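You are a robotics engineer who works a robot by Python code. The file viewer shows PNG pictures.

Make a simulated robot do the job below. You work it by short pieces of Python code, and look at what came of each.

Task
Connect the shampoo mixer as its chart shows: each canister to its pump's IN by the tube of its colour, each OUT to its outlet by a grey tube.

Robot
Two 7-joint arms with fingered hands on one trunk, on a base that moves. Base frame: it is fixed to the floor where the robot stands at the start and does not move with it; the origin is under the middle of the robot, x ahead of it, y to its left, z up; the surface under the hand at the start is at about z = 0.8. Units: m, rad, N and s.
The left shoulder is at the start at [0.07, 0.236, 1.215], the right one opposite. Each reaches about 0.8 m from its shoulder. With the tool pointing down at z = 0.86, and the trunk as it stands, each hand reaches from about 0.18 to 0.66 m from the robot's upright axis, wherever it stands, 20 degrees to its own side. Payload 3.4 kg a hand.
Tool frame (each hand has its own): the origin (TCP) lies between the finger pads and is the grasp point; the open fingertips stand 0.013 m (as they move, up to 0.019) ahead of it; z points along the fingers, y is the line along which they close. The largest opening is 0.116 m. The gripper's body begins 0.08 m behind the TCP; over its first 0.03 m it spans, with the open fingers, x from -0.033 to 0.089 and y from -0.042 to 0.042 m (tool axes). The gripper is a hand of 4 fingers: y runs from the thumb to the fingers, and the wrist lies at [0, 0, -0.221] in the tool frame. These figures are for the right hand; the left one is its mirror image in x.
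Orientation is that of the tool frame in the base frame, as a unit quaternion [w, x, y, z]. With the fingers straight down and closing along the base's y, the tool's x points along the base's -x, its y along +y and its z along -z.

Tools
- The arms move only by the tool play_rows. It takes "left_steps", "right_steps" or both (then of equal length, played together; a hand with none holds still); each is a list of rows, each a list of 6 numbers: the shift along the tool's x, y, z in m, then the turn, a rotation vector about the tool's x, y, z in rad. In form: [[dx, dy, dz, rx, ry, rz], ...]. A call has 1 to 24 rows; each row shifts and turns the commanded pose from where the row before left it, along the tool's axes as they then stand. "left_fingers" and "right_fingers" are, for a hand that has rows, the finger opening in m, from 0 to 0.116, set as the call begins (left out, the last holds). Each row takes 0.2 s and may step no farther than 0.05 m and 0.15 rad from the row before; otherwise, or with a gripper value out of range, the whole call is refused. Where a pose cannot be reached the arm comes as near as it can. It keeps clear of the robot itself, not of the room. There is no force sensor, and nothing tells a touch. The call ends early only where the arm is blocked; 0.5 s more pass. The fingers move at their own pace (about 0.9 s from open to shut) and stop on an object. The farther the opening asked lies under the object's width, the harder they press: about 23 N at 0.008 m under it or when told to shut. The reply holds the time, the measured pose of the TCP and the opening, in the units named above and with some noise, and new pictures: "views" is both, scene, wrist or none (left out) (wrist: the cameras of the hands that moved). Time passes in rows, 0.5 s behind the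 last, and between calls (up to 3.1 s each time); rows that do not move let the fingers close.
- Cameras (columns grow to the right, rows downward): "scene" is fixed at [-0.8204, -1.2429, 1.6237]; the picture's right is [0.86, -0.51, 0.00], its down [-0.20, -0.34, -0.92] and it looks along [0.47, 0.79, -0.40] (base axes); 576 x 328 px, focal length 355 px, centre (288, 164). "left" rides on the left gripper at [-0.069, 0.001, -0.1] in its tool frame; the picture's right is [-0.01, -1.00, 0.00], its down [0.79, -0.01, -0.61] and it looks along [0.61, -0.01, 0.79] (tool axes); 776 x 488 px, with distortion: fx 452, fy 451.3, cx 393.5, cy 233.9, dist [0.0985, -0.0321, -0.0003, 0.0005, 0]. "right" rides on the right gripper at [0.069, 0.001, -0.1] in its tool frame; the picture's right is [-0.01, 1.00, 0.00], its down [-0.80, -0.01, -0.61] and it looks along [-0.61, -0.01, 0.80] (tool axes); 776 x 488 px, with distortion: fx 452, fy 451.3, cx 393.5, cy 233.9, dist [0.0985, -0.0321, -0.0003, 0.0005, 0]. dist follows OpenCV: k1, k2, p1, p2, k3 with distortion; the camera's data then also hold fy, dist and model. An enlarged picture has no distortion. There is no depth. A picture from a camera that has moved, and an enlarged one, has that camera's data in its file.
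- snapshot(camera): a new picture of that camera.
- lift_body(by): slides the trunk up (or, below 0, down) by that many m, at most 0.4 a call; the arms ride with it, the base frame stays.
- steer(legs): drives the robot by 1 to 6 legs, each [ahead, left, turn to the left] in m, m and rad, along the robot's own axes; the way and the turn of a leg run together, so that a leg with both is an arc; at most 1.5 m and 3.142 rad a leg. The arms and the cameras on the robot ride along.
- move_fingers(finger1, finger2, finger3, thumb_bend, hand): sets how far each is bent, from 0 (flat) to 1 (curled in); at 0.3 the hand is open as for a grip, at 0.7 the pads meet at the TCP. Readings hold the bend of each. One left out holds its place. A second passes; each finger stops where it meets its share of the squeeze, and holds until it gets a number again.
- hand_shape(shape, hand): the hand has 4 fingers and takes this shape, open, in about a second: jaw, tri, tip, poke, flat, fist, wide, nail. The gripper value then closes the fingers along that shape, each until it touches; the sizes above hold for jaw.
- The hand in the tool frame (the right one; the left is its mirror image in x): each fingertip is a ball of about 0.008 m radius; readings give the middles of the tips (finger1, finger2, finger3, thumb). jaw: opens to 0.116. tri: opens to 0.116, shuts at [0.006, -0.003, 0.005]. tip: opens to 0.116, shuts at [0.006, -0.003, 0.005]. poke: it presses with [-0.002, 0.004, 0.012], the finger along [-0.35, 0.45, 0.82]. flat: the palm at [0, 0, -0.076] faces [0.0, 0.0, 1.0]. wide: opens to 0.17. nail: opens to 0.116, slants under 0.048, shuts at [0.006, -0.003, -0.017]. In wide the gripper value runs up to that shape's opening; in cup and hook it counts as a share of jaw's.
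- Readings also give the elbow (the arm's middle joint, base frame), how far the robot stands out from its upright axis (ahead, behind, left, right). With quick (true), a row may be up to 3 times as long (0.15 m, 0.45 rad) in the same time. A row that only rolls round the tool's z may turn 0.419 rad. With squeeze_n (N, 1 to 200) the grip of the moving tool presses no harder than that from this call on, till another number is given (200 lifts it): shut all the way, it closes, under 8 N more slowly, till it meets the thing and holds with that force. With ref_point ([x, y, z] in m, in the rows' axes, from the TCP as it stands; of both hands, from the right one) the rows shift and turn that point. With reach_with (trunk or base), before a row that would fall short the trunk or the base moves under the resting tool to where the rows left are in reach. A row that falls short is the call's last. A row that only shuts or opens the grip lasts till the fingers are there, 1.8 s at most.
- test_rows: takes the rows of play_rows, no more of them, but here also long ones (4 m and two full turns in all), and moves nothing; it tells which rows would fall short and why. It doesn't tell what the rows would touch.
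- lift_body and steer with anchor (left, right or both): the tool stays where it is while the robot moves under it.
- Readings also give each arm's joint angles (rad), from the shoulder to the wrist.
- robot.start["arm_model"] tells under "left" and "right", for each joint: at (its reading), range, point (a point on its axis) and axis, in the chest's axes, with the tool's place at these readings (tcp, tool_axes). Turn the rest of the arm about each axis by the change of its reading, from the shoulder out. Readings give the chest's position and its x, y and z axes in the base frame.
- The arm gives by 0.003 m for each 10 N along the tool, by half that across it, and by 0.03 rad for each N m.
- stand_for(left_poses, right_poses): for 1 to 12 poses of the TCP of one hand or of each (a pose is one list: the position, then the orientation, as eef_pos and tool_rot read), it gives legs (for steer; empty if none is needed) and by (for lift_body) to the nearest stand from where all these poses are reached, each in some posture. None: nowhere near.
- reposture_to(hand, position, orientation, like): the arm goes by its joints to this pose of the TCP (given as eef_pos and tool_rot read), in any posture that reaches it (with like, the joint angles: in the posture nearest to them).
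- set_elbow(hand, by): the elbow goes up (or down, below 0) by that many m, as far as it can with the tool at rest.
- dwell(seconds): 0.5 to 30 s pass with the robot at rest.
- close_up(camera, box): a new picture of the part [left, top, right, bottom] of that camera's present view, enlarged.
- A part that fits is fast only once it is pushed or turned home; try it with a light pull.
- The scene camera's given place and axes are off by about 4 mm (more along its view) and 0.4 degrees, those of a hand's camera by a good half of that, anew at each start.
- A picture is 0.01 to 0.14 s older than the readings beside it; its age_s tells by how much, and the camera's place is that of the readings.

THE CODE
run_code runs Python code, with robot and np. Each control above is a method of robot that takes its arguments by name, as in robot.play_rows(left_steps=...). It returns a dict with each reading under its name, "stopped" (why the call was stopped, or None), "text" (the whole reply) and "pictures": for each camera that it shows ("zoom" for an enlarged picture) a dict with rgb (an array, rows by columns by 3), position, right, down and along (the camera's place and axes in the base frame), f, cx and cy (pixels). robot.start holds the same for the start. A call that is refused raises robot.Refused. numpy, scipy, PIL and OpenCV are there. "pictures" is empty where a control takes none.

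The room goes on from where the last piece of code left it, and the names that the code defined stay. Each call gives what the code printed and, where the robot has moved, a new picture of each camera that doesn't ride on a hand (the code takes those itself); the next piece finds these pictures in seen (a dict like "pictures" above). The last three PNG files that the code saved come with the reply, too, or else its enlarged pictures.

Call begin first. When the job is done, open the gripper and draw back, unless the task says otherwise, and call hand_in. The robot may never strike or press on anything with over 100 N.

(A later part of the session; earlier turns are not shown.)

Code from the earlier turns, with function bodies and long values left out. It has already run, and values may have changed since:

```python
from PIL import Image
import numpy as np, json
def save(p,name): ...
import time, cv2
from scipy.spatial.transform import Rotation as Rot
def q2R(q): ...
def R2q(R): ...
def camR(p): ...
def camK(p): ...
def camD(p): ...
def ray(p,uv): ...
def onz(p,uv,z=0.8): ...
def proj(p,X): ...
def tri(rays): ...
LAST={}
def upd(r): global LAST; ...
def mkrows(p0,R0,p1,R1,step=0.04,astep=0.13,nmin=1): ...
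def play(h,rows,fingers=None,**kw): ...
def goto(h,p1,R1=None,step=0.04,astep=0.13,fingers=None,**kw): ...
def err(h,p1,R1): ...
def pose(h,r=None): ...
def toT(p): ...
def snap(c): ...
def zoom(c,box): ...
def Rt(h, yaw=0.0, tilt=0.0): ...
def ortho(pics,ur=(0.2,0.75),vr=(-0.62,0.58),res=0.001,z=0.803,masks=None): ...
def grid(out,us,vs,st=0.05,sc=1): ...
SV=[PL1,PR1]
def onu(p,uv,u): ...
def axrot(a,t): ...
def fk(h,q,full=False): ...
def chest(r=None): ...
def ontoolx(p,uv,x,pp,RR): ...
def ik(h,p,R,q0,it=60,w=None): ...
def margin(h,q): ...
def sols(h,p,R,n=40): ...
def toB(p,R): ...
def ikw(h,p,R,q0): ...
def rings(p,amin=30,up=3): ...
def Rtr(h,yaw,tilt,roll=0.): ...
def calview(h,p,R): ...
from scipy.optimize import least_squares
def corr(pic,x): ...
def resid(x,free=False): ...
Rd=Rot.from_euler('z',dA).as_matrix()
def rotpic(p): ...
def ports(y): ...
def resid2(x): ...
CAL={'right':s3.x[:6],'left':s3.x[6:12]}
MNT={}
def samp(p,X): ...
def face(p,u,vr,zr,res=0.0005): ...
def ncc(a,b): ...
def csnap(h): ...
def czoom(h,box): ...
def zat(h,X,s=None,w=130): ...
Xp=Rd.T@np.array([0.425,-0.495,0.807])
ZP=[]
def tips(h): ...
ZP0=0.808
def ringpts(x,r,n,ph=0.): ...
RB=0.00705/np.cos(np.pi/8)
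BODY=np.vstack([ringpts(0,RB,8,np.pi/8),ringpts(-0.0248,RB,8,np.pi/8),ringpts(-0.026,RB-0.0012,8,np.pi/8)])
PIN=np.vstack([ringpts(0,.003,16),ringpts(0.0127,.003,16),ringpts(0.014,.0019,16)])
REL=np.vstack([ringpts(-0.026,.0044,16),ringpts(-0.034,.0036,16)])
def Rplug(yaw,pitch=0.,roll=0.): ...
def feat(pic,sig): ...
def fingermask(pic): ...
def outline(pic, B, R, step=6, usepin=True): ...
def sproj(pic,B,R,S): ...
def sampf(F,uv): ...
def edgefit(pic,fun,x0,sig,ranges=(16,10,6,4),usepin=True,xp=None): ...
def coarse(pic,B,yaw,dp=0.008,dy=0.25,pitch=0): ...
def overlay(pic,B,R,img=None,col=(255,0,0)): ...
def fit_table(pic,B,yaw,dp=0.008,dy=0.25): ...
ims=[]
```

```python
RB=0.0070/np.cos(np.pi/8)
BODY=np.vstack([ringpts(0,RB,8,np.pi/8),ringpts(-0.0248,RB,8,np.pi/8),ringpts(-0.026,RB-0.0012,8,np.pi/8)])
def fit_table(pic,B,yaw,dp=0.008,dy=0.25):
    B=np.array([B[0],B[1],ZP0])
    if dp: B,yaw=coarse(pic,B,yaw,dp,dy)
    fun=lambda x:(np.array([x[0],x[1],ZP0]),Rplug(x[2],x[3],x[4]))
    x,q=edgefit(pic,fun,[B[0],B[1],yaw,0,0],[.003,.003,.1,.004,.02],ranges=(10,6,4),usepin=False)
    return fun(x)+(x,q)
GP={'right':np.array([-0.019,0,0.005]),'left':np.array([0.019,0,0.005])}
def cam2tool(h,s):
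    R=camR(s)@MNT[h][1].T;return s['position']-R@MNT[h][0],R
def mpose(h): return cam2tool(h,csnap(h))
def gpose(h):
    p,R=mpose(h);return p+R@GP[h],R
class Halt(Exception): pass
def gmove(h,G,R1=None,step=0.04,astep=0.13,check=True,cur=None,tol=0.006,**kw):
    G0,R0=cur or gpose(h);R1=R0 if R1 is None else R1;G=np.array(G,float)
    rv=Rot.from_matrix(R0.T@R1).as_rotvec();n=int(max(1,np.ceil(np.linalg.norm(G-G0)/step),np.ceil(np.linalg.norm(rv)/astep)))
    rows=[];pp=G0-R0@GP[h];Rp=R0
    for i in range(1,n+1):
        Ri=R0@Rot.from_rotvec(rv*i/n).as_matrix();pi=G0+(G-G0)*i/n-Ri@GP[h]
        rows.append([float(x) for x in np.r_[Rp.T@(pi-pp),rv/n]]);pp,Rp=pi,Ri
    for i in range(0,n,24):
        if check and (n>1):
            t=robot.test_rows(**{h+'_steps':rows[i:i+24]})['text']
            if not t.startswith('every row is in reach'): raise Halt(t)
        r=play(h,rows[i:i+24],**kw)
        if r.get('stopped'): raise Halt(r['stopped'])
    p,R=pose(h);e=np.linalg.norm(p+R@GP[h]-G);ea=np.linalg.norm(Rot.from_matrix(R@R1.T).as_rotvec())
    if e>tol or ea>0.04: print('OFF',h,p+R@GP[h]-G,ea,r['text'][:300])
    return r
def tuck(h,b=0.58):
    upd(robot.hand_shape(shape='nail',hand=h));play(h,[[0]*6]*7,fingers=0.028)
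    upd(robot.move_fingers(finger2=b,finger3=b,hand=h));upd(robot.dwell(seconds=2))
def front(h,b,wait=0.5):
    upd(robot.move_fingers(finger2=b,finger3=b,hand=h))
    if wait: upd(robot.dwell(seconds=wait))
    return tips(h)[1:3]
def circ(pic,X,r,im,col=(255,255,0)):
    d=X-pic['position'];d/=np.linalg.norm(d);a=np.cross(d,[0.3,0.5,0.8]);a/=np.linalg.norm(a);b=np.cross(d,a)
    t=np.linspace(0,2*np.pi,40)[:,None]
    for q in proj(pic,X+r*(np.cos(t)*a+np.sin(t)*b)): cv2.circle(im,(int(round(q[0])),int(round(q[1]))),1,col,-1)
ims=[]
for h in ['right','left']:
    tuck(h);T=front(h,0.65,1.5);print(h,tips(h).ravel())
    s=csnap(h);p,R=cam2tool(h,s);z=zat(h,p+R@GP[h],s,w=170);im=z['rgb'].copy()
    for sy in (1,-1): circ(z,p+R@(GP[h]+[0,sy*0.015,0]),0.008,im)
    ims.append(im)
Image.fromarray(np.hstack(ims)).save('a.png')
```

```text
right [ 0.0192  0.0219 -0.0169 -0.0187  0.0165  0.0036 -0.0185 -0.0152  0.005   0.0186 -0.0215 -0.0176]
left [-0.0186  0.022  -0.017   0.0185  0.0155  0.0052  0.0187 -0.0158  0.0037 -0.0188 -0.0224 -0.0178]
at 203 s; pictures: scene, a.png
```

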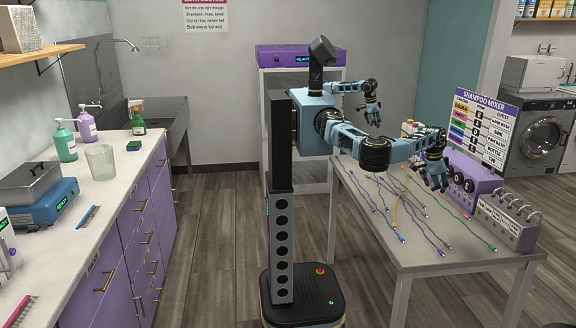

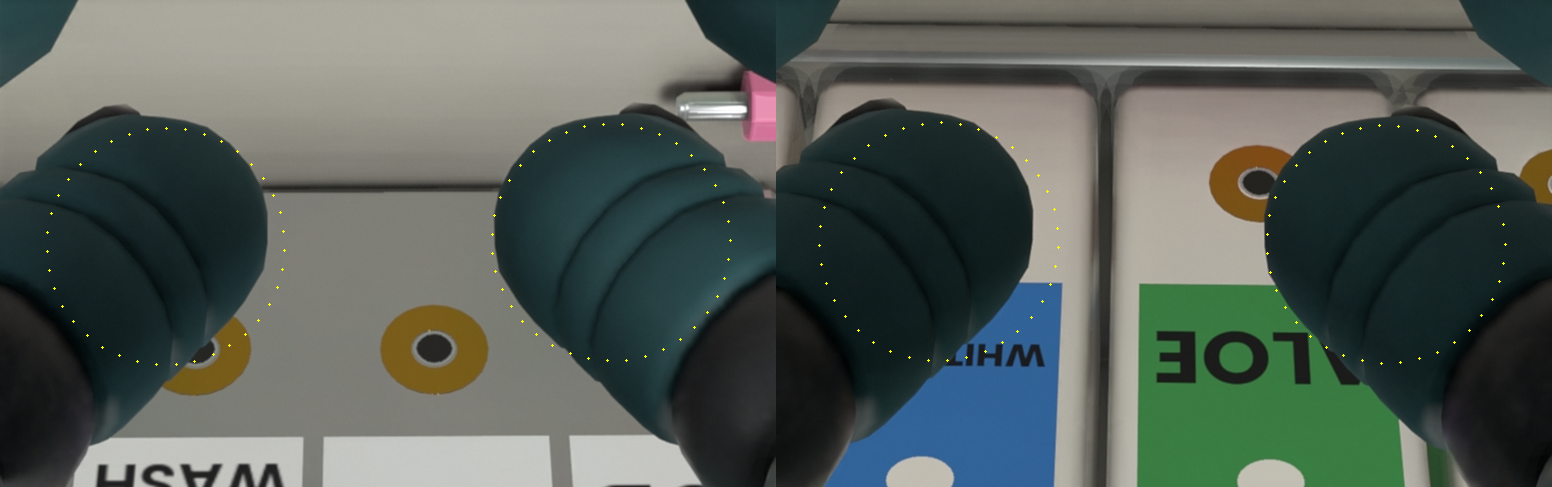

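```python
MNT['right']=(MNT['right'][0]-MNT['right'][1]@np.array([-0.0005,-0.0006,0]),MNT['right'][1])
MNT['left']=(MNT['left'][0]-MNT['left'][1]@np.array([-0.0009,-0.0007,0]),MNT['left'][1])
SVc=[corr(p,CAL[h]) for p,h in zip(SV,['left','right','right','right','left','left'])]
o,us,vs=ortho(SVc,ur=(0.25,0.72),vr=(-0.56,0.54),z=0.806,res=0.0008);Image.fromarray(grid(o,us,vs)).save('map.png')
o,us,vs=ortho(SVc,ur=(0.27,0.45),vr=(-0.42,-0.1),z=0.806,res=0.0004);Image.fromarray(grid(o,us,vs,0.02)).save('a.png')
```

```text
at 203 s; pictures: map.png, a.png
```

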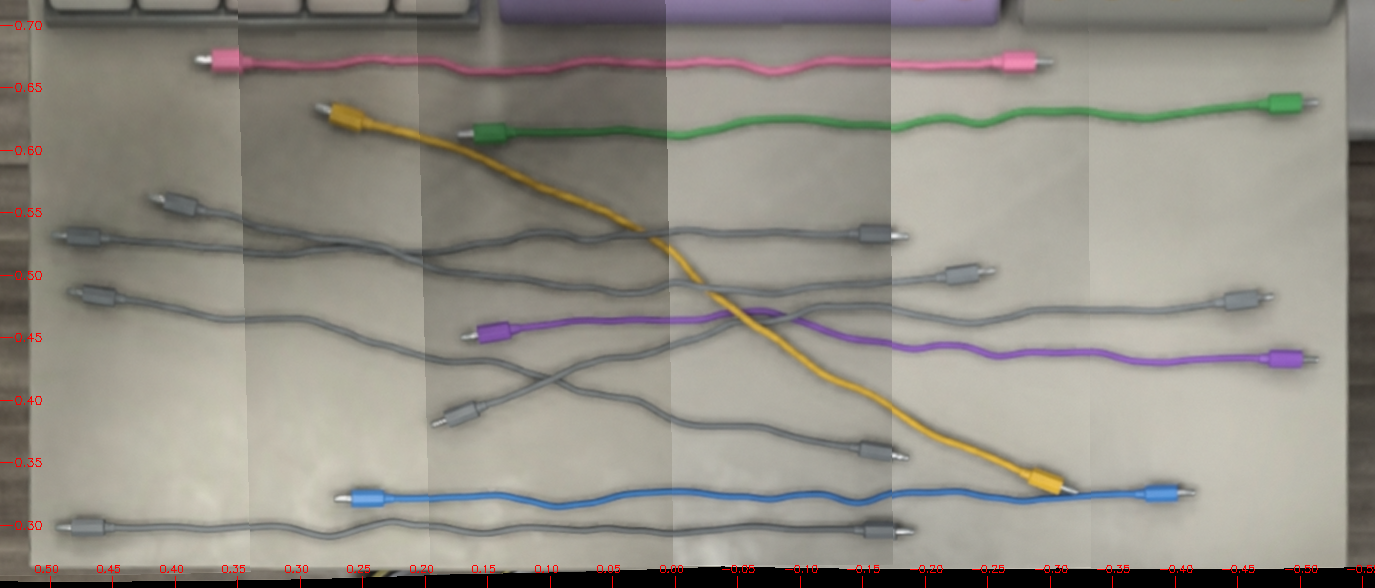

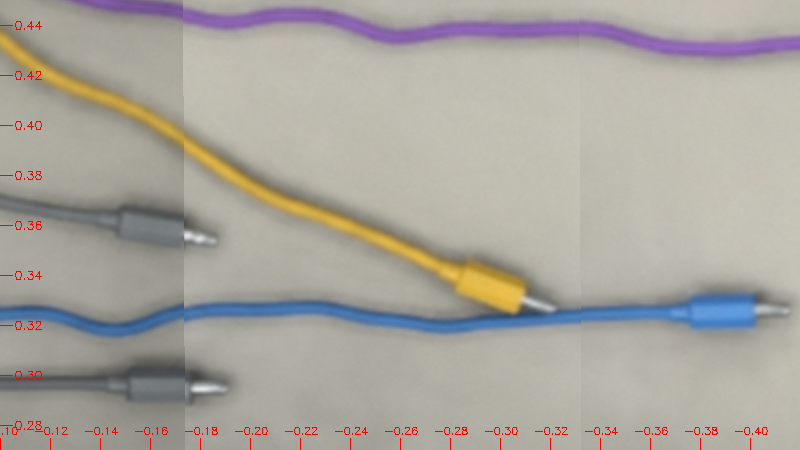

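```python
TILT=0.32;ZG=0.8098
def settle(h,G,R,n=2,tol=0.0005):
    for i in range(n+1):
        g,Rg=gpose(h);e=g-G;ea=Rot.from_matrix(Rg@R.T).as_rotvec()
        if i==n or (np.linalg.norm(e)<tol and np.linalg.norm(ea)<0.006): break
        gmove(h,G,R,cur=(g,Rg))
    return np.round(e*1000,1),np.round(ea*1000)
h='right';front(h,0.68);R=Rt(h,-0.35,TILT)
gmove(h,[0.339,-0.25,0.85],R);print(settle(h,np.array([0.339,-0.25,0.83]),R),LAST['right_joint angles'])
print(settle(h,np.array([0.339,-0.25,0.814]),R))
print(settle(h,np.array([0.339,-0.25,ZG]),R))
save(snap(h),'a.png')
gmove(h,[0.339+0.045,-0.25-0.012,ZG],R,step=0.01);print(gpose(h)[0],tips(h).ravel())
save(snap(h),'b.png')
gmove(h,[0.375,-0.262,0.86],R)
save(snap(h),'c.png')
```

```text
(array([1.5, 0.7, 0.9]), array([ 1., -2.,  7.])) [1.051, 1.271, -1.826, 2.449, 0.529, -1.292, 0.206]
(array([ 0.4,  0.3, -0.4]), array([ 1., -1., -0.]))
(array([-1.5,  1. , -0.5]), array([-3.,  0., -2.]))
[ 0.3854 -0.2635  0.8089] [ 0.0192  0.0219 -0.0169 -0.0186  0.0102  0.0041 -0.0191 -0.0129  0.0046  0.0186 -0.0215 -0.0176]
at 213 s; pictures: scene, a.png, b.png, c.png
```

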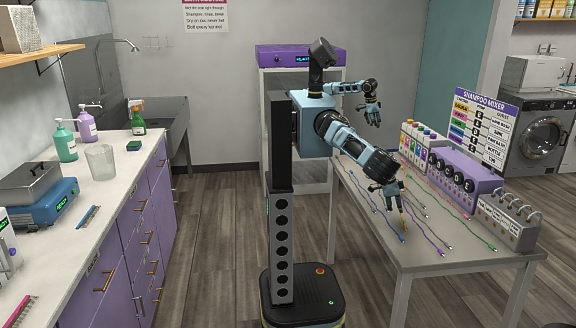

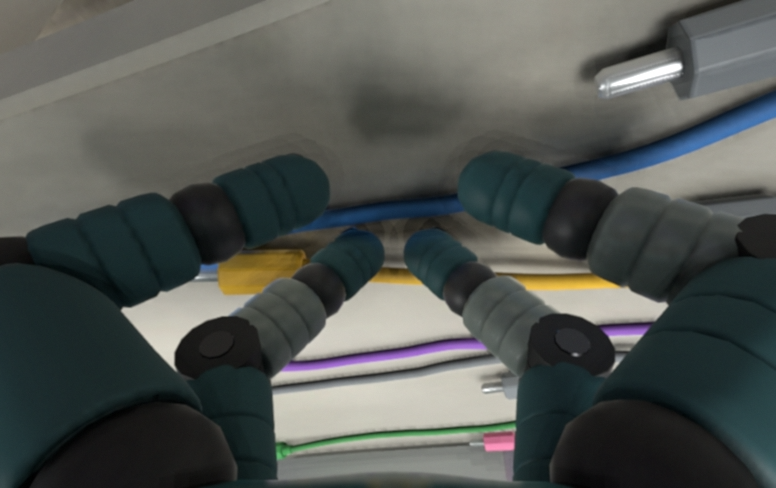

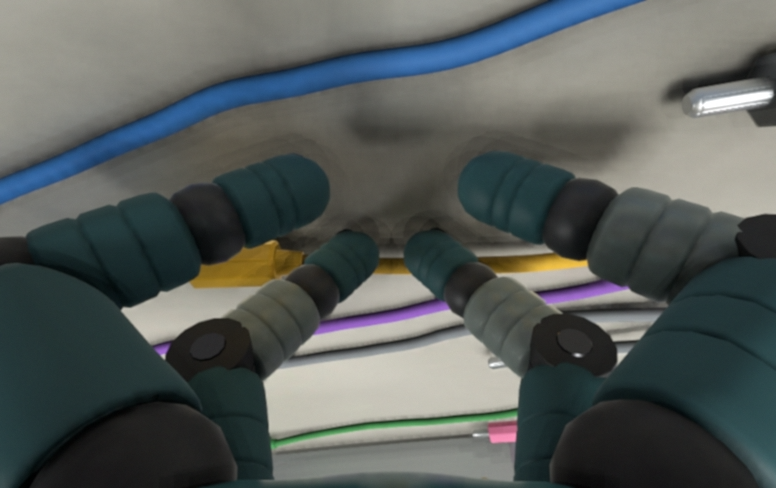

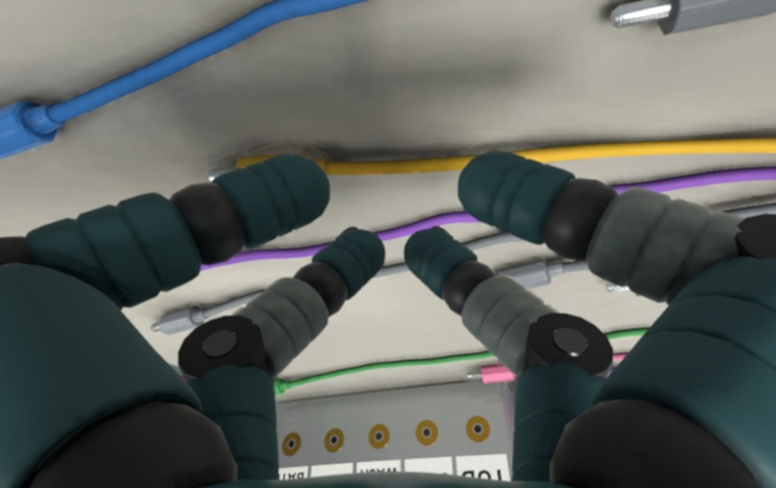

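```python
s=csnap(h);tipX=onz(s,(211,177),ZP0);tb=onz(s,(345,168),0.806);print(tipX,tb)
GB=0.017
def hover(h,B,yaw,dz=0.035,zhi=0.90,b=0.58):
    B=np.array([B[0],B[1],ZP0]);a=Rplug(yaw)[:,0];G=B-GB*a;R=Rt(h,yaw,TILT)
    g,Rg=gpose(h)
    if np.linalg.norm((g-G)[:2])>0.03:
        if g[2]<zhi-0.01: gmove(h,[g[0],g[1],zhi],Rg)
        gmove(h,[G[0],G[1],zhi],R)
    gmove(h,[G[0],G[1],ZG+dz],R)
    if abs(LAST[h+'_bend'][1]-b)>0.02: front(h,b,1.0)
    else: upd(robot.dwell(seconds=0.5))
    return lookplug(h,B,yaw,0.012,0.35)
def lookplug(h,B,yaw,dp=0.004,dy=0.1,name='fit.png'):
    z=zat(h,B-0.012*Rplug(yaw)[:,0],w=220)
    B,Rp,x,q=fit_table(z,B,yaw,dp,dy);print('plug',x,q);Image.fromarray(overlay(z,B,Rp)).save(name)
    return B,x[2]
d=tipX-tb;yaw=np.arctan2(d[1],d[0]);B=tipX-0.014*Rplug(yaw)[:,0]
B,yaw=hover(h,B,yaw);print(LAST['right_joint angles']);save(snap(h),'a.png')
```

```text
[ 0.3698 -0.338   0.808 ] [ 0.3858 -0.2857  0.806 ]
plug [ 0.3721 -0.3264 -1.8255 -0.0007 -0.0289] (150, 0.6867175440647253, 1.0)
[1.103, 1.031, -1.546, 1.976, 1.101, -1.635, 1.304]
at 220 s; pictures: scene, fit.png, a.png
```

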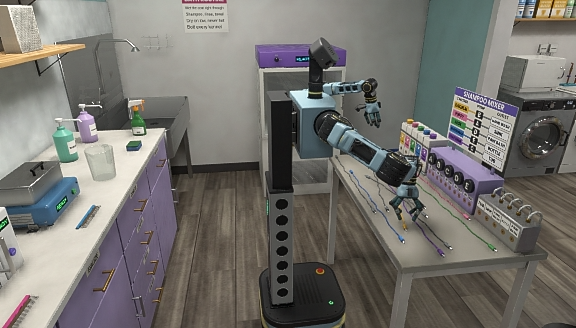

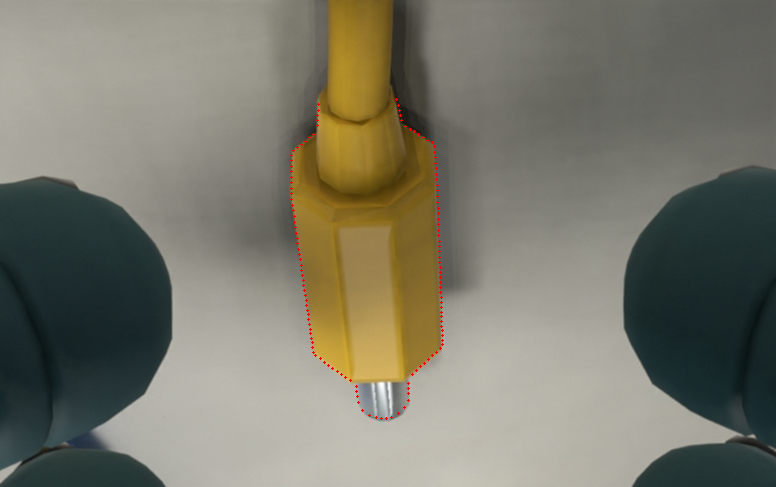

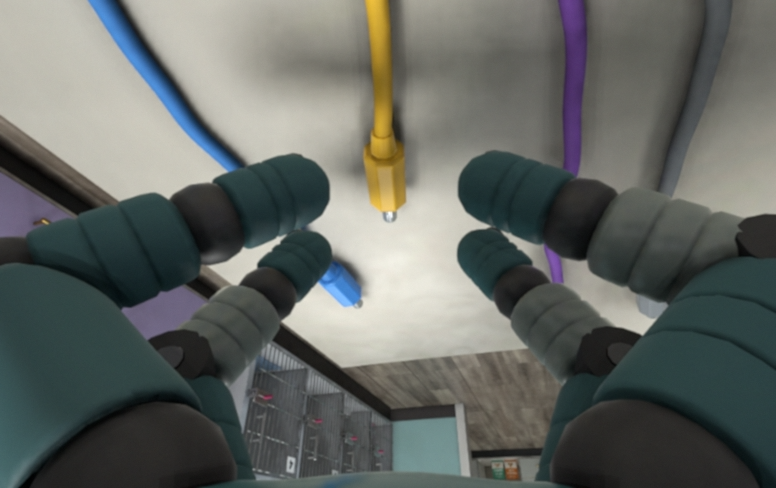

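```python
def fit_hand(h,x0,sig=(.002,.001,.002,.05,.05,.1),ranges=(16,10,6,4),name='fit.png',w=170,xp=None,pic=None):
    # plug pose in the grip frame (forward,left,up at TILT); x=[B,yaw,pitch,roll]
    s=csnap(h);p,R=cam2tool(h,s);G=p+R@GP[h];Fr=R@Rt(h,0,TILT).T
    z=pic or zat(h,G+Fr@np.array([0.008,0,0]),s,w=w)
    fun=lambda x:(G+Fr@x[:3],Fr@Rplug(*x[3:6]))
    x,q=edgefit(z,fun,x0,sig,ranges,usepin=False,xp=xp)
    B,Rp=fun(x);im=overlay(z,B,Rp)
    if name: Image.fromarray(im).save(name)
    return x,q,im,z
def rel(h,B,yaw):
    G,R=gpose(h);Fr=R@Rt(h,0,TILT).T;e=Rot.from_matrix(Fr.T@Rplug(yaw)).as_euler('ZYX')
    return np.r_[Fr.T@(B-G),e[0],-e[1],e[2]]
def descend(h,B,yaw):
    G=B-GB*Rplug(yaw)[:,0];R=Rt(h,yaw,TILT)
    gmove(h,[G[0],G[1],ZG+0.006],R,step=0.02);upd(robot.dwell(seconds=0.5))
    B,yaw=lookplug(h,B,yaw,0.003,0.05)
    G=B-GB*Rplug(yaw)[:,0];R=Rt(h,yaw,TILT)
    gmove(h,[G[0],G[1],ZG],R);upd(robot.dwell(seconds=0.5))
    B,yaw=lookplug(h,B,yaw,0.002,0.05);x=rel(h,B,yaw);print('rel',x)
    return B,yaw,x
B,yaw,x0=descend(h,B,yaw)
x,q,im0,_=fit_hand(h,x0);print(x,q)
front(h,0.63,0);print(front(h,0.72,1.0),LAST[h+'_bend'])
x1,q,im1,_=fit_hand(h,np.r_[x[0],0,x[2],0,0,0]);print(x1,q)
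Image.fromarray(np.hstack([im0,im1])).save('fit.png')
```

```text
plug [ 0.3728 -0.3251 -1.8103 -0.0005  0.0096] (149, 1.9232046341459064, 0.6510067114093959)
plug [ 0.3735 -0.3248 -1.8199 -0.0009  0.0007] (149, 2.165609326584758, 0.5503355704697986)
rel [ 0.0165 -0.0006 -0.0013 -0.0136  0.004   0.0002]
[ 0.0211 -0.001  -0.0042 -0.0167  0.0205  0.    ] (190, 0.07978748403531333, 0.9842105263157894)
[[-0.0192  0.0114  0.0049]
 [-0.0195 -0.0147  0.0057]] [0.64, 0.68, 0.65, 0.48]
[ 0.0219 -0.0017 -0.0058 -0.0402 -0.0167  0.0942] (131, 0.6949003125626658, 0.8702290076335878)
at 226 s; pictures: scene, fit.png
```

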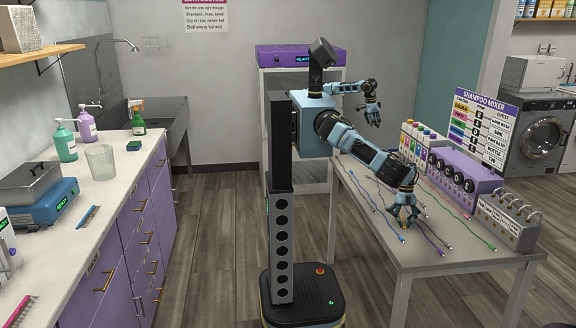

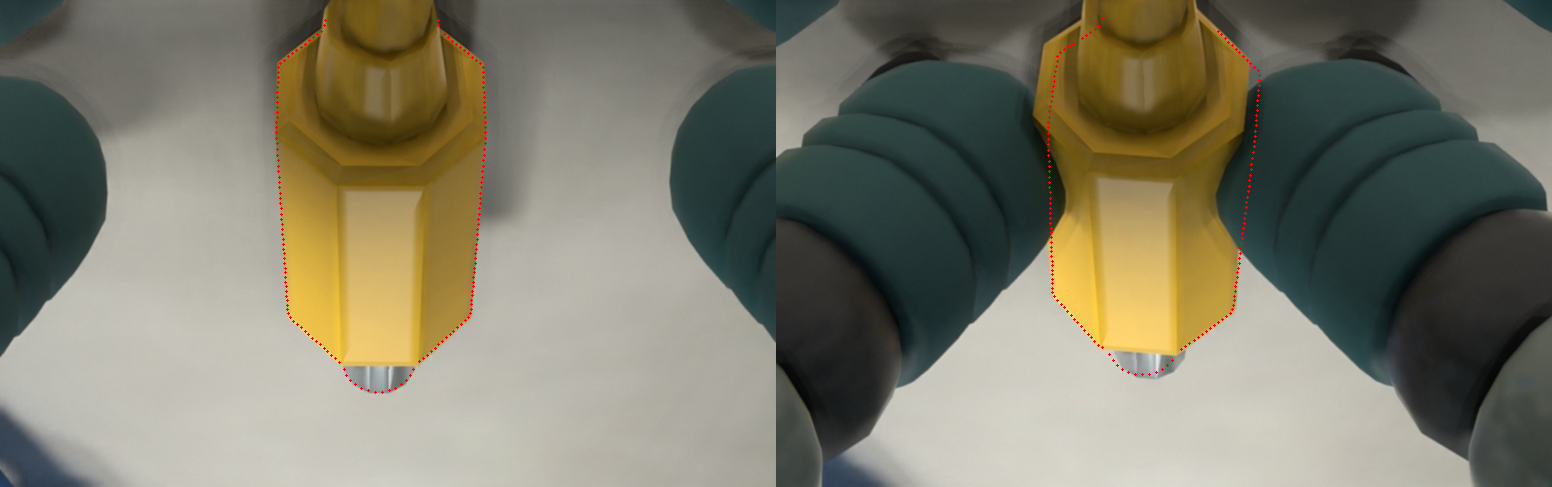

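```python
G,R=gpose(h);print(G)
gmove(h,G+[0,0,0.02],R,step=0.008);gmove(h,G+[0,0,0.08],R,step=0.02)
x2,q,im0,zA=fit_hand(h,np.r_[0.02,-0.002,-0.004,0.0,0,0.1],w=200,ranges=(24,16,10,6,4));print(x2,q,tips(h)[1:3].ravel())
gmove(h,[0.52,-0.10,0.92],Rt(h,0,TILT),step=0.025,astep=0.1)
x3,q,im1,zB=fit_hand(h,x2,w=200,ranges=(24,16,10,6,4));print(x3,q,tips(h)[1:3].ravel())
Image.fromarray(np.hstack([im0,im1])).save('fit.png')
gmove('left',[0.50,0.20,1.0],Rt('left',-np.pi/2,0.5))
gmove('left',[0.52,0.10,0.92],Rt('left',-np.pi/2+0.1,0.65));upd(robot.dwell(seconds=0.5))
G,R=gpose(h);s=csnap('left');zL=zat('left',G,s,w=150);im=zL['rgb'].copy()
x3,q,im1,zB=fit_hand(h,x3,w=200,name=None);Fr=R@Rt(h,0,TILT).T
im=overlay(zL,G+Fr@x3[:3],Fr@Rplug(*x3[3:]));circ(zL,G+R@np.array([0,0.0115,0]),0.008,im);Image.fromarray(im).save('a.png');save(s,'b.png')
```

```text
[ 0.3764 -0.3084  0.8113]
[ 0.0211 -0.0016 -0.0039 -0.0172  0.099   0.1132] (118, 0.5436160776191186, 0.9745762711864406) [-0.0192  0.0114  0.0049 -0.0192 -0.0138  0.0057]
[ 0.0221 -0.0007 -0.0063  0.029   0.0416  0.1499] (106, 0.351004502139932, 1.0) [-0.0192  0.0114  0.0049 -0.0192 -0.0138  0.0057]
at 239 s; pictures: scene, fit.png, a.png, b.png
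```

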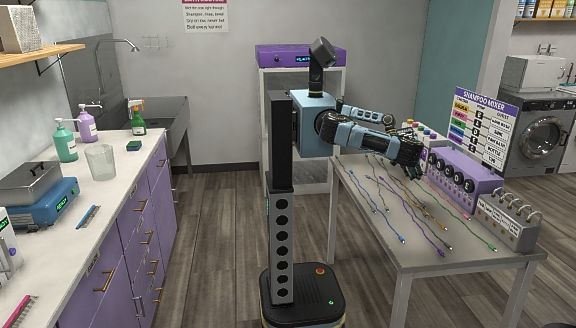

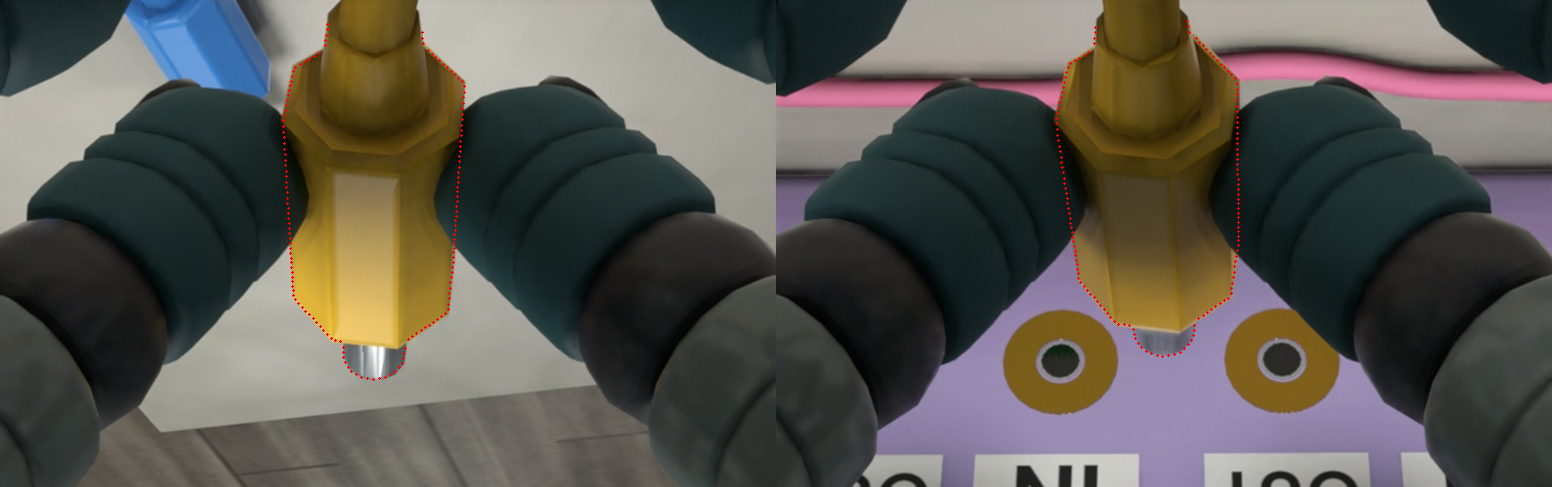

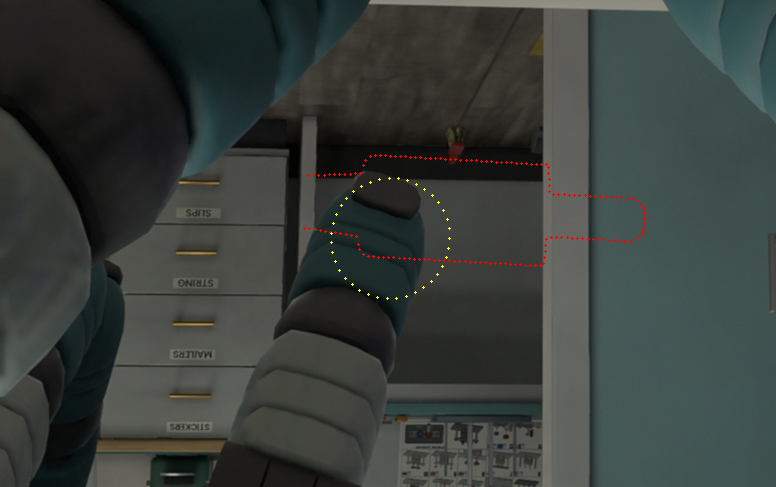

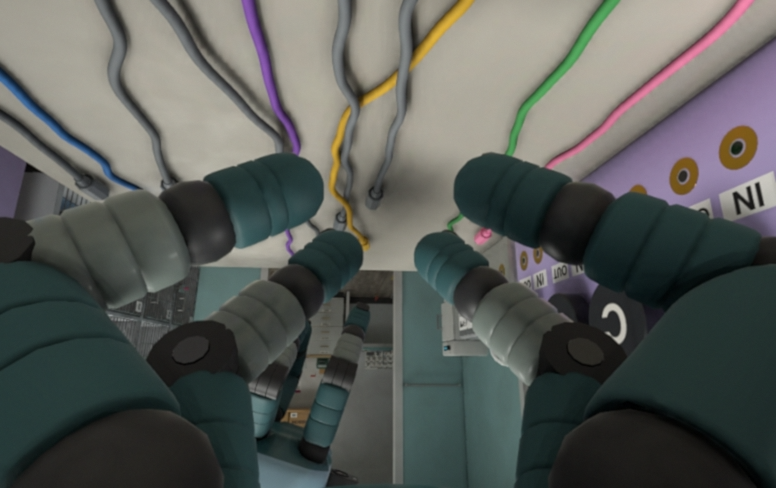

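```python
print(tips('right').ravel())
gmove('left',[0.50,0.15,1.02],Rt('left',-np.pi/2,0.4))
gmove('left',[0.45,0.25,1.10],Rt('left',0,0.0))
front('right',0.58,0)
def survey(spots,ur=(0.25,0.72),vr=(-0.56,0.54),res=0.0008,tilt=-0.3,name='map.png',st=0.05):
    P=[]
    for h,G in spots:
        if LAST[h+'_shape']!='wide': upd(robot.hand_shape(shape='wide',hand=h))
        gmove(h,G,Rt(h,0,tilt));P.append(csnap(h))
    o,us,vs=ortho(P,ur=ur,vr=vr,z=0.805,res=res);Image.fromarray(grid(o,us,vs,st)).save(name);return P
gmove('right',[0.48,-0.15,1.05],Rt('right',0,0.1))
P=survey([('right',[0.42,-0.05,1.08]),('right',[0.42,-0.25,1.08])],ur=(0.27,0.65),vr=(-0.42,0.15),res=0.0005)
```

```text
[ 0.0192  0.0219 -0.0169 -0.019   0.0064  0.0041 -0.0187 -0.0086  0.003   0.0186 -0.0215 -0.0176]
at 250 s; pictures: scene, map.png
```

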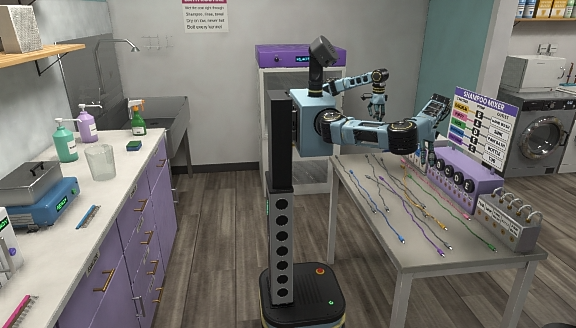

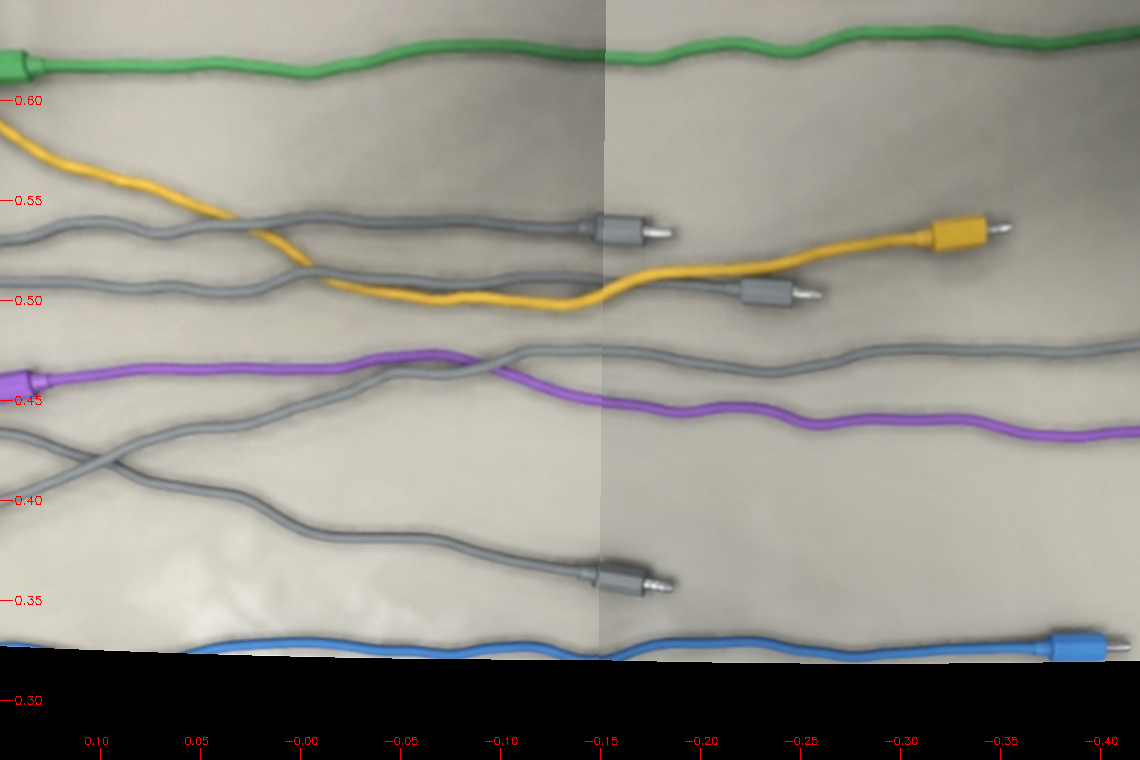

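```python
h='right';tuck(h,0.6)
def fit_table3(pic,B,yaw):
    fun=lambda x:(np.array(x[:3]),Rplug(x[3],x[4],x[5]))
    x,q=edgefit(pic,fun,[B[0],B[1],B[2],yaw,0,0],[.003,.003,.003,.1,.003,.02],ranges=(10,6,4),usepin=False)
    return x,q
def look3(h,B,yaw,name='fit.png'):
    z=zat(h,B-0.012*Rplug(yaw)[:,0],w=200);x,q=fit_table3(z,B,yaw)
    if name: Image.fromarray(overlay(z,x[:3],Rplug(*x[3:]))).save(name)
    return x[:3],x[3],q
B,yaw=hover(h,[0.535,-0.343],-1.5,b=0.6)
B,yaw,q=look3(h,B,yaw);print(B,yaw,q)
G=B-0.016*Rplug(yaw)[:,0];R=Rt(h,yaw,TILT)
gmove(h,[G[0],G[1],0.816],R,step=0.02)
for i in range(9):
    B,yaw,q=look3(h,B,yaw);g=gpose(h)[0];print(i,'G',g,'B',B,'rel',rel(h,B,yaw)[:4],np.round(q,2),tips(h)[1:3].ravel())
    if i<8: play(h,[list(R.T@np.array([0,0,-0.0012]))+[0,0,0]])
save(snap(h),'a.png')
```

```text
plug [ 0.534  -0.3409 -1.4385 -0.0014 -0.02  ] (154, 0.5634757044733678, 0.9675324675324676)
[ 0.5342 -0.3434  0.8056] -1.4354956413825963 (167, 0.46478591856182927, 0.9880239520958084)
0 G [ 0.5335 -0.3276  0.8167] B [ 0.5349 -0.3434  0.8065] rel [ 0.0158 -0.0007 -0.0102  0.0081] [167.     0.38   0.99] [-0.0194  0.0222  0.0047 -0.0187 -0.0226  0.0052]
1 G [ 0.5325 -0.3275  0.8137] B [ 0.534  -0.3435  0.8044] rel [ 0.016  -0.0005 -0.0094  0.0083] [163.     0.4    0.99] [-0.0194  0.0222  0.0047 -0.0187 -0.0226  0.0052]
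2 G [ 0.5329 -0.3272  0.8153] B [ 0.5355 -0.345   0.8053] rel [ 0.0179  0.0004 -0.0101  0.0145] [162.     0.45   0.94] [-0.0194  0.0222  0.0047 -0.0187 -0.0226  0.0052]
3 G [ 0.5314 -0.3272  0.8118] B [ 0.534  -0.3459  0.8039] rel [ 0.0189  0.0002 -0.008  -0.0336] [150.     1.15   0.78] [-0.0194  0.0222  0.0047 -0.0187 -0.0226  0.0052]
4 G [ 0.5314 -0.3271  0.8115] B [ 0.5337 -0.3432  0.805 ] rel [ 0.0162  0.0002 -0.0066  0.0059] [164.     0.38   1.  ] [-0.0194  0.0222  0.0047 -0.0187 -0.0226  0.0052]
5 G [ 0.5319 -0.3282  0.81  ] B [ 0.5342 -0.3444  0.8054] rel [ 0.0163  0.0002 -0.0047  0.0086] [164.     0.45   1.  ] [-0.0194  0.0222  0.0047 -0.0187 -0.0226  0.0052]
6 G [ 0.5319 -0.3281  0.8098] B [ 0.5341 -0.3444  0.8053] rel [ 0.0165  0.0002 -0.0046  0.009 ] [163.     0.48   1.  ] [-0.0194  0.0222  0.0047 -0.0187 -0.0226  0.0052]
7 G [ 0.5325 -0.3268  0.8091] B [ 0.535  -0.3435  0.805 ] rel [ 0.0168  0.0003 -0.0043  0.0103] [163.     0.33   0.99] [-0.0183  0.0233  0.0045 -0.0189 -0.0219  0.0033]
8 G [ 0.5329 -0.3267  0.8093] B [ 0.535  -0.3434  0.805 ] rel [ 0.0167 -0.0001 -0.0045  0.0091] [162.     0.47   1.  ] [-0.019   0.0215  0.0045 -0.0196 -0.0217  0.0047]
at 267 s; pictures: scene, fit.png, a.png
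```

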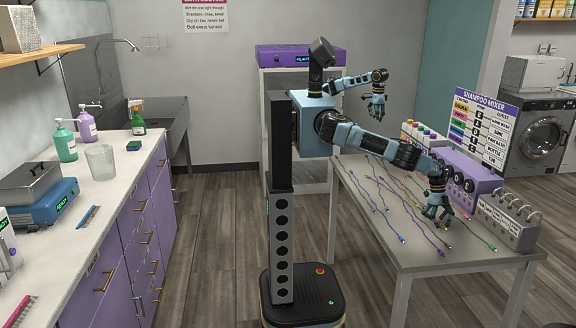

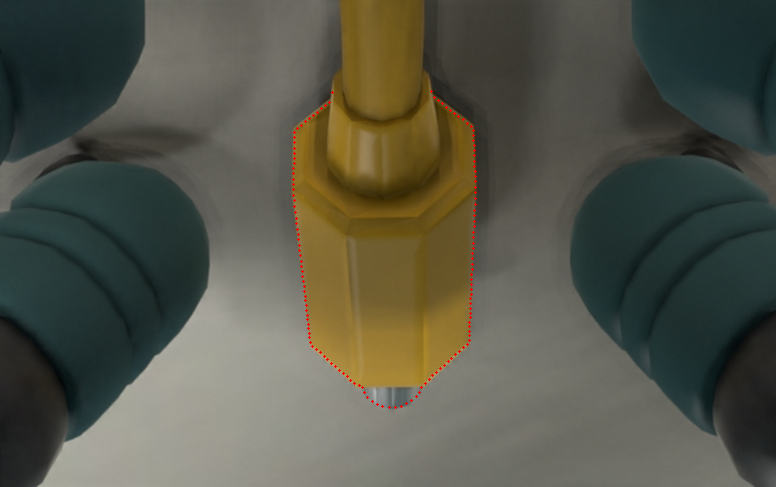

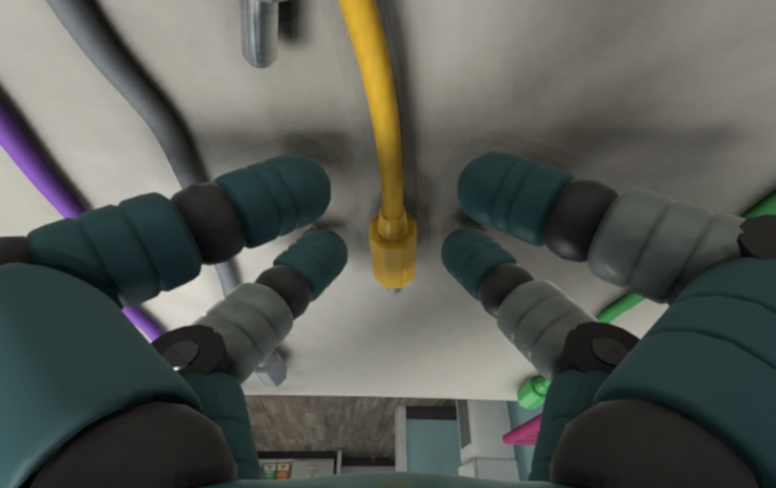

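```python
Rp=Rt(h,yaw,TILT);gmove(h,gpose(h)[0]+[0,0,0.08],Rp)
upd(robot.hand_shape(shape='wide',hand=h))
Xy=B-0.012*Rplug(yaw)[:,0];ZY=[]
for off,yw,tilt in [([0,0,0.08],-1.5,-0.3),([0.0,0,0.08],0,-0.3),([-0.03,0,0.04],0,0.3),([-0.04,0,0.03],0,0.45),([-0.02,-0.02,0.04],0.8,0.3)]:
    gmove(h,Xy+np.array(off),Rt(h,yw,tilt));upd(robot.dwell(seconds=0.7))
    z=zat(h,Xy,w=200);ZY.append(z);x,q=fit_table3(z,B,yaw);x,q=fit_table3(z,x[:3],x[3]);print(x,np.round(q,2),z['position'])
    z['fit']=x
print(tri([(z['position'],(z['fit'][:3]-z['position'])/np.linalg.norm(z['fit'][:3]-z['position'])) for z in ZY]))
gmove(h,Xy+[-0.03,0,0.08],Rt(h,0,0.3))
Image.fromarray(np.hstack([overlay(z,z['fit'][:3],Rplug(*z['fit'][3:])) for z in (ZY[1],ZY[3])])).save('a.png')
```

```text
[ 0.5337 -0.3419  0.8056 -1.4346 -0.     -0.0003] [159.     0.02   1.  ] [ 0.5283 -0.276   1.0136]
[ 0.5352 -0.3411  0.8034 -1.4319 -0.0002  0.0089] [159.     0.42   1.  ] [ 0.4801 -0.3289  1.0146]
[ 0.5395 -0.3416  0.8034 -1.427  -0.0002  0.0421] [176.     0.49   0.96] [ 0.3847 -0.3321  0.9198]
[ 0.5383 -0.3408  0.8045 -1.4335  0.      0.0091] [177.     0.46   0.97] [ 0.3642 -0.3298  0.8924]
[ 0.5361 -0.3424  0.8064 -1.4375 -0.0001  0.0042] [128.     0.24   0.89] [ 0.4331 -0.4342  0.9197]
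(array([ 0.5347, -0.3414,  0.8066]), [0.001012876789806028, 0.0006155457092728278, 0.000331423627062539, 0.0008949245448662307, 0.0017173325106812963])
at 284 s; pictures: scene, a.png
```

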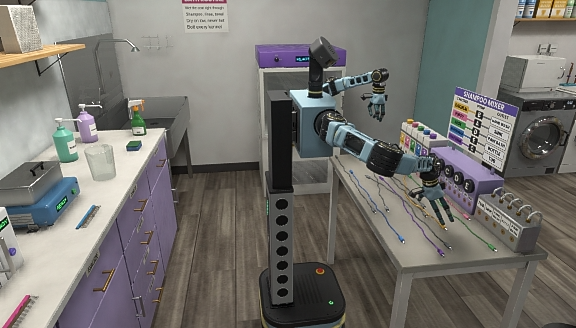

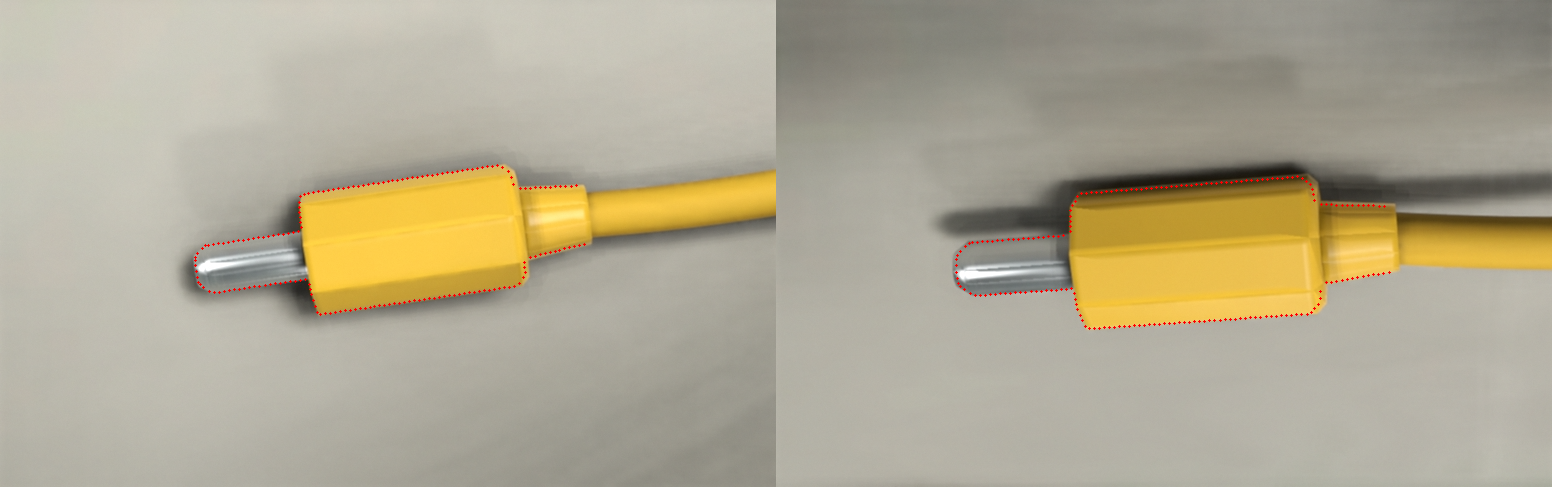

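```python
ZP0=0.8068;SC=0.978
BODY0,PIN0,REL0=BODY.copy(),PIN.copy(),REL.copy()
def outline(pic,B,R,step=6,usepin=True):
    parts=[BODY0*SC,REL0*SC,PIN0*SC];hs=[]
    for M in parts:
        uv=proj(pic,B+M@R.T).astype(np.float32);idx=cv2.convexHull(uv,returnPoints=False).ravel();hs.append((uv,idx))
    S=[]
    for k,(M,(uv,idx)) in enumerate(zip(parts,hs)):
        if k==2 and not usepin: continue
        for a,b in zip(idx,np.roll(idx,-1)):
            if k==1 and M[a,0]==M[b,0]: continue
            if k==2 and M[a,0]==0 and M[b,0]==0: continue
            L=np.linalg.norm(uv[a]-uv[b]);n=max(1,int(L/step))
            for t in (np.arange(n)+.5)/n:
                q=uv[a]*(1-t)+uv[b]*t
                if any(cv2.pointPolygonTest(hs[j][0][hs[j][1]],(float(q[0]),float(q[1])),True)>-2 for j in range(3) if j!=k): continue
                S.append(np.r_[M[a]*(1-t)+M[b]*t,M[b]-M[a],k])
    return np.array(S)
ZG=0.8093;GB=0.016
def wmove(h,d,step=0.01,**kw):
    # relative shift in table axes, no feedback
    R=pose(h)[1];d=np.array(d,float);n=max(1,int(np.ceil(np.linalg.norm(d)/step-1e-6)))
    r=play(h,[[float(x) for x in R.T@d/n]+[0,0,0]]*n,**kw)
    if r.get('stopped'): raise Halt(r['stopped'])
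    return r
def descend(h,B,yaw,press=0.0007):
    G=B-GB*Rplug(yaw)[:,0];R=Rt(h,yaw,TILT)
    gmove(h,[G[0],G[1],ZG+0.005],R,step=0.02);upd(robot.dwell(seconds=0.5))
    B,yaw,q=look3(h,B,yaw);x=rel(h,B,yaw);print('rel',x[:4],np.round(q,2))
    G=B-GB*Rplug(yaw)[:,0];R=Rt(h,yaw,TILT);g=gpose(h)
    gmove(h,[G[0],G[1],B[2]+0.0025-press],R,cur=g);upd(robot.dwell(seconds=0.5))
    B,yaw,q=look3(h,B,yaw);x=rel(h,B,yaw);print('rel',x[:4],np.round(q,2),'B',B,'G',gpose(h)[0])
    return B,yaw,x
tuck(h,0.6)
B,yaw=hover(h,[0.5347,-0.3414],-1.435,b=0.6)
B,yaw,x0=descend(h,B,yaw)
ims=[]
def watch(tag,x):
    x,q,im,_=fit_hand(h,x,w=200,ranges=(16,10,6,4),name=None);print(tag,round(LAST['time'],1),np.round(x[:3]*1000,1),np.round(x[3:],3),np.round(q,2),tips(h)[1:3,1:].ravel());ims.append(im[20:440,230:550]);return x
x=x0
for b in [0.64,0.665,0.68]:
    front(h,b,0);x=watch('b%.3f'%b,x)
wmove(h,[0,0,0.012],0.004);x=watch('lift',x)
for i in range(3):
    upd(robot.dwell(seconds=6));x=watch('wait',x)
Image.fromarray(np.hstack([ims[i] for i in (0,2,3,4,6)])).save('fit.png')
```

```text
plug [ 0.5337 -0.3414 -1.4358  0.0006 -0.0012] (145, 1.024231280566363, 1.0)
rel [ 0.0135  0.0004 -0.006  -0.003 ] [165.     0.48   0.98]
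rel [ 0.0182 -0.0001 -0.0034  0.02  ] [159.     0.47   0.86] B [ 0.5351 -0.3426  0.8064] G [ 0.5328 -0.3246  0.8099]
b0.640 300.3 [16.6 -1.  -2.9] [ 0.015  0.001 -0.001] [160.     0.47   0.99] [ 0.0178  0.004  -0.0176  0.0055]
b0.665 301.7 [16.3 -0.1 -5.2] [ 0.048 -0.005 -0.102] [75.    0.99  0.83] [ 0.0099  0.0029 -0.0185  0.0045]
b0.680 303.6 [15.6 -0.  -3.2] [ 0.058 -0.019 -0.044] [105.     0.51   0.95] [ 0.0125  0.0057 -0.0143  0.0056]
lift 304.8 [17.   1.4 -3.6] [ 0.091 -0.068 -0.214] [95.    0.48  0.82] [ 0.0142  0.0055 -0.0104  0.0041]
wait 310.8 [17.   1.5 -3.7] [ 0.056 -0.037 -0.213] [97.    0.51  0.87] [ 0.0142  0.0055 -0.0108  0.0056]
wait 316.8 [17.8  1.4 -3.9] [ 0.019  0.043 -0.244] [111.     0.4    0.97] [ 0.0142  0.0055 -0.0108  0.0056]
wait 322.8 [18.3  1.4 -4.1] [ 0.019  0.055 -0.25 ] [114.     0.44   0.96] [ 0.0142  0.0055 -0.0108  0.0056]
at 323 s; pictures: scene, fit.png
```

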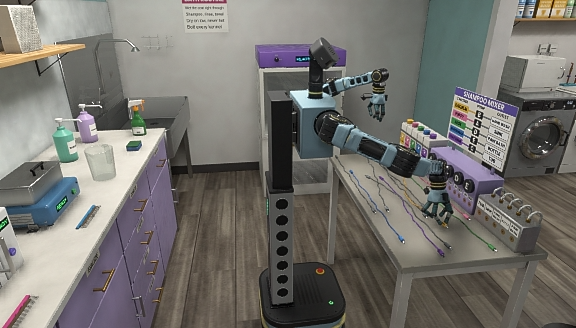

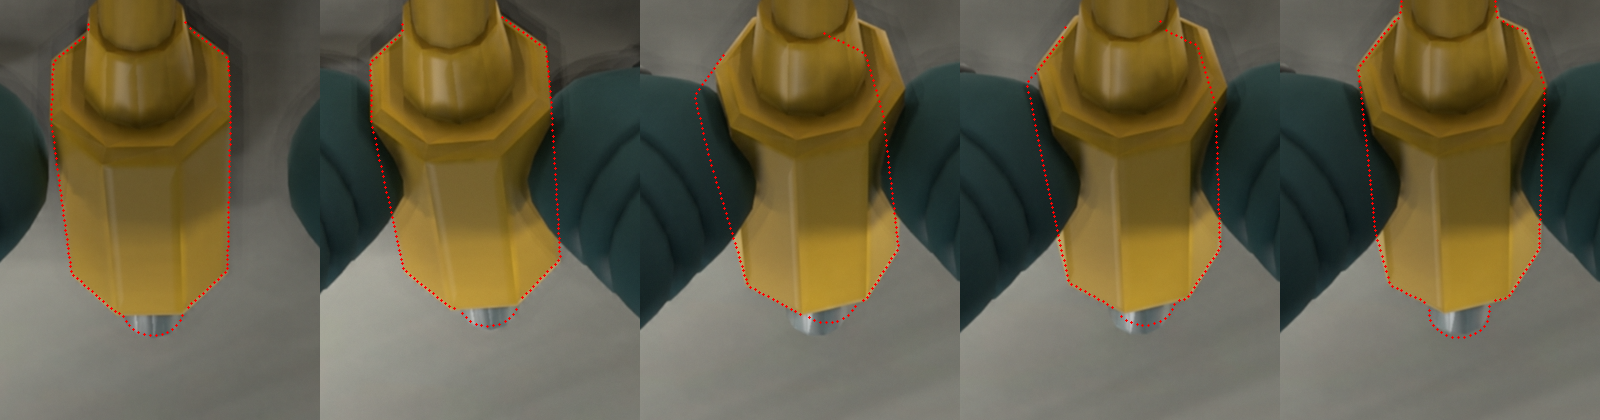

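```python
ims=[]
for b in [0.69,0.70,0.72,0.75]:
    front(h,b,1.0);x=watch('b%.3f'%b,x)
    upd(robot.dwell(seconds=6));x=watch('wait',x)
    if tips(h)[1,1]-tips(h)[2,1]<0.018: break
Image.fromarray(np.hstack(ims[1::2])).save('fit.png')
```

```text
b0.690 324.7 [18.7 -0.3 -5.2] [-0.043 -0.042 -0.24 ] [97.    1.62  0.7 ] [ 0.0115  0.0057 -0.0139  0.007 ]
wait 330.7 [18.2 -0.3 -5.1] [-0.023 -0.052 -0.234] [100.     1.4    0.67] [ 0.0115  0.0057 -0.0139  0.007 ]
b0.700 332.6 [18.9 -2.  -7.2] [-0.035 -0.124 -0.317] [75.    0.93  0.8 ] [ 0.0087  0.0061 -0.0136  0.006 ]
wait 338.6 [18.  -2.  -6.8] [-0.02  -0.097 -0.359] [76.    0.62  0.89] [ 0.0087  0.0061 -0.0136  0.006 ]
b0.720 340.5 [19.1  0.6 -6.8] [ 0.07  -0.081 -0.359] [75.    0.89  0.85] [ 0.0121  0.0047 -0.0111  0.0048]
wait 346.5 [19.1  0.8 -6.7] [ 0.077 -0.066 -0.381] [74.    0.75  0.89] [ 0.0121  0.0047 -0.0111  0.0048]
b0.750 348.4 [18.4  0.8 -6.2] [ 0.064 -0.051 -0.373] [74.    0.54  0.84] [ 0.0121  0.0047 -0.0111  0.0048]
wait 354.4 [18.   0.8 -5.8] [ 0.019  0.042 -0.407] [77.    0.52  0.96] [ 0.0121  0.0047 -0.0111  0.0048]
at 354 s; pictures: scene, fit.png
```

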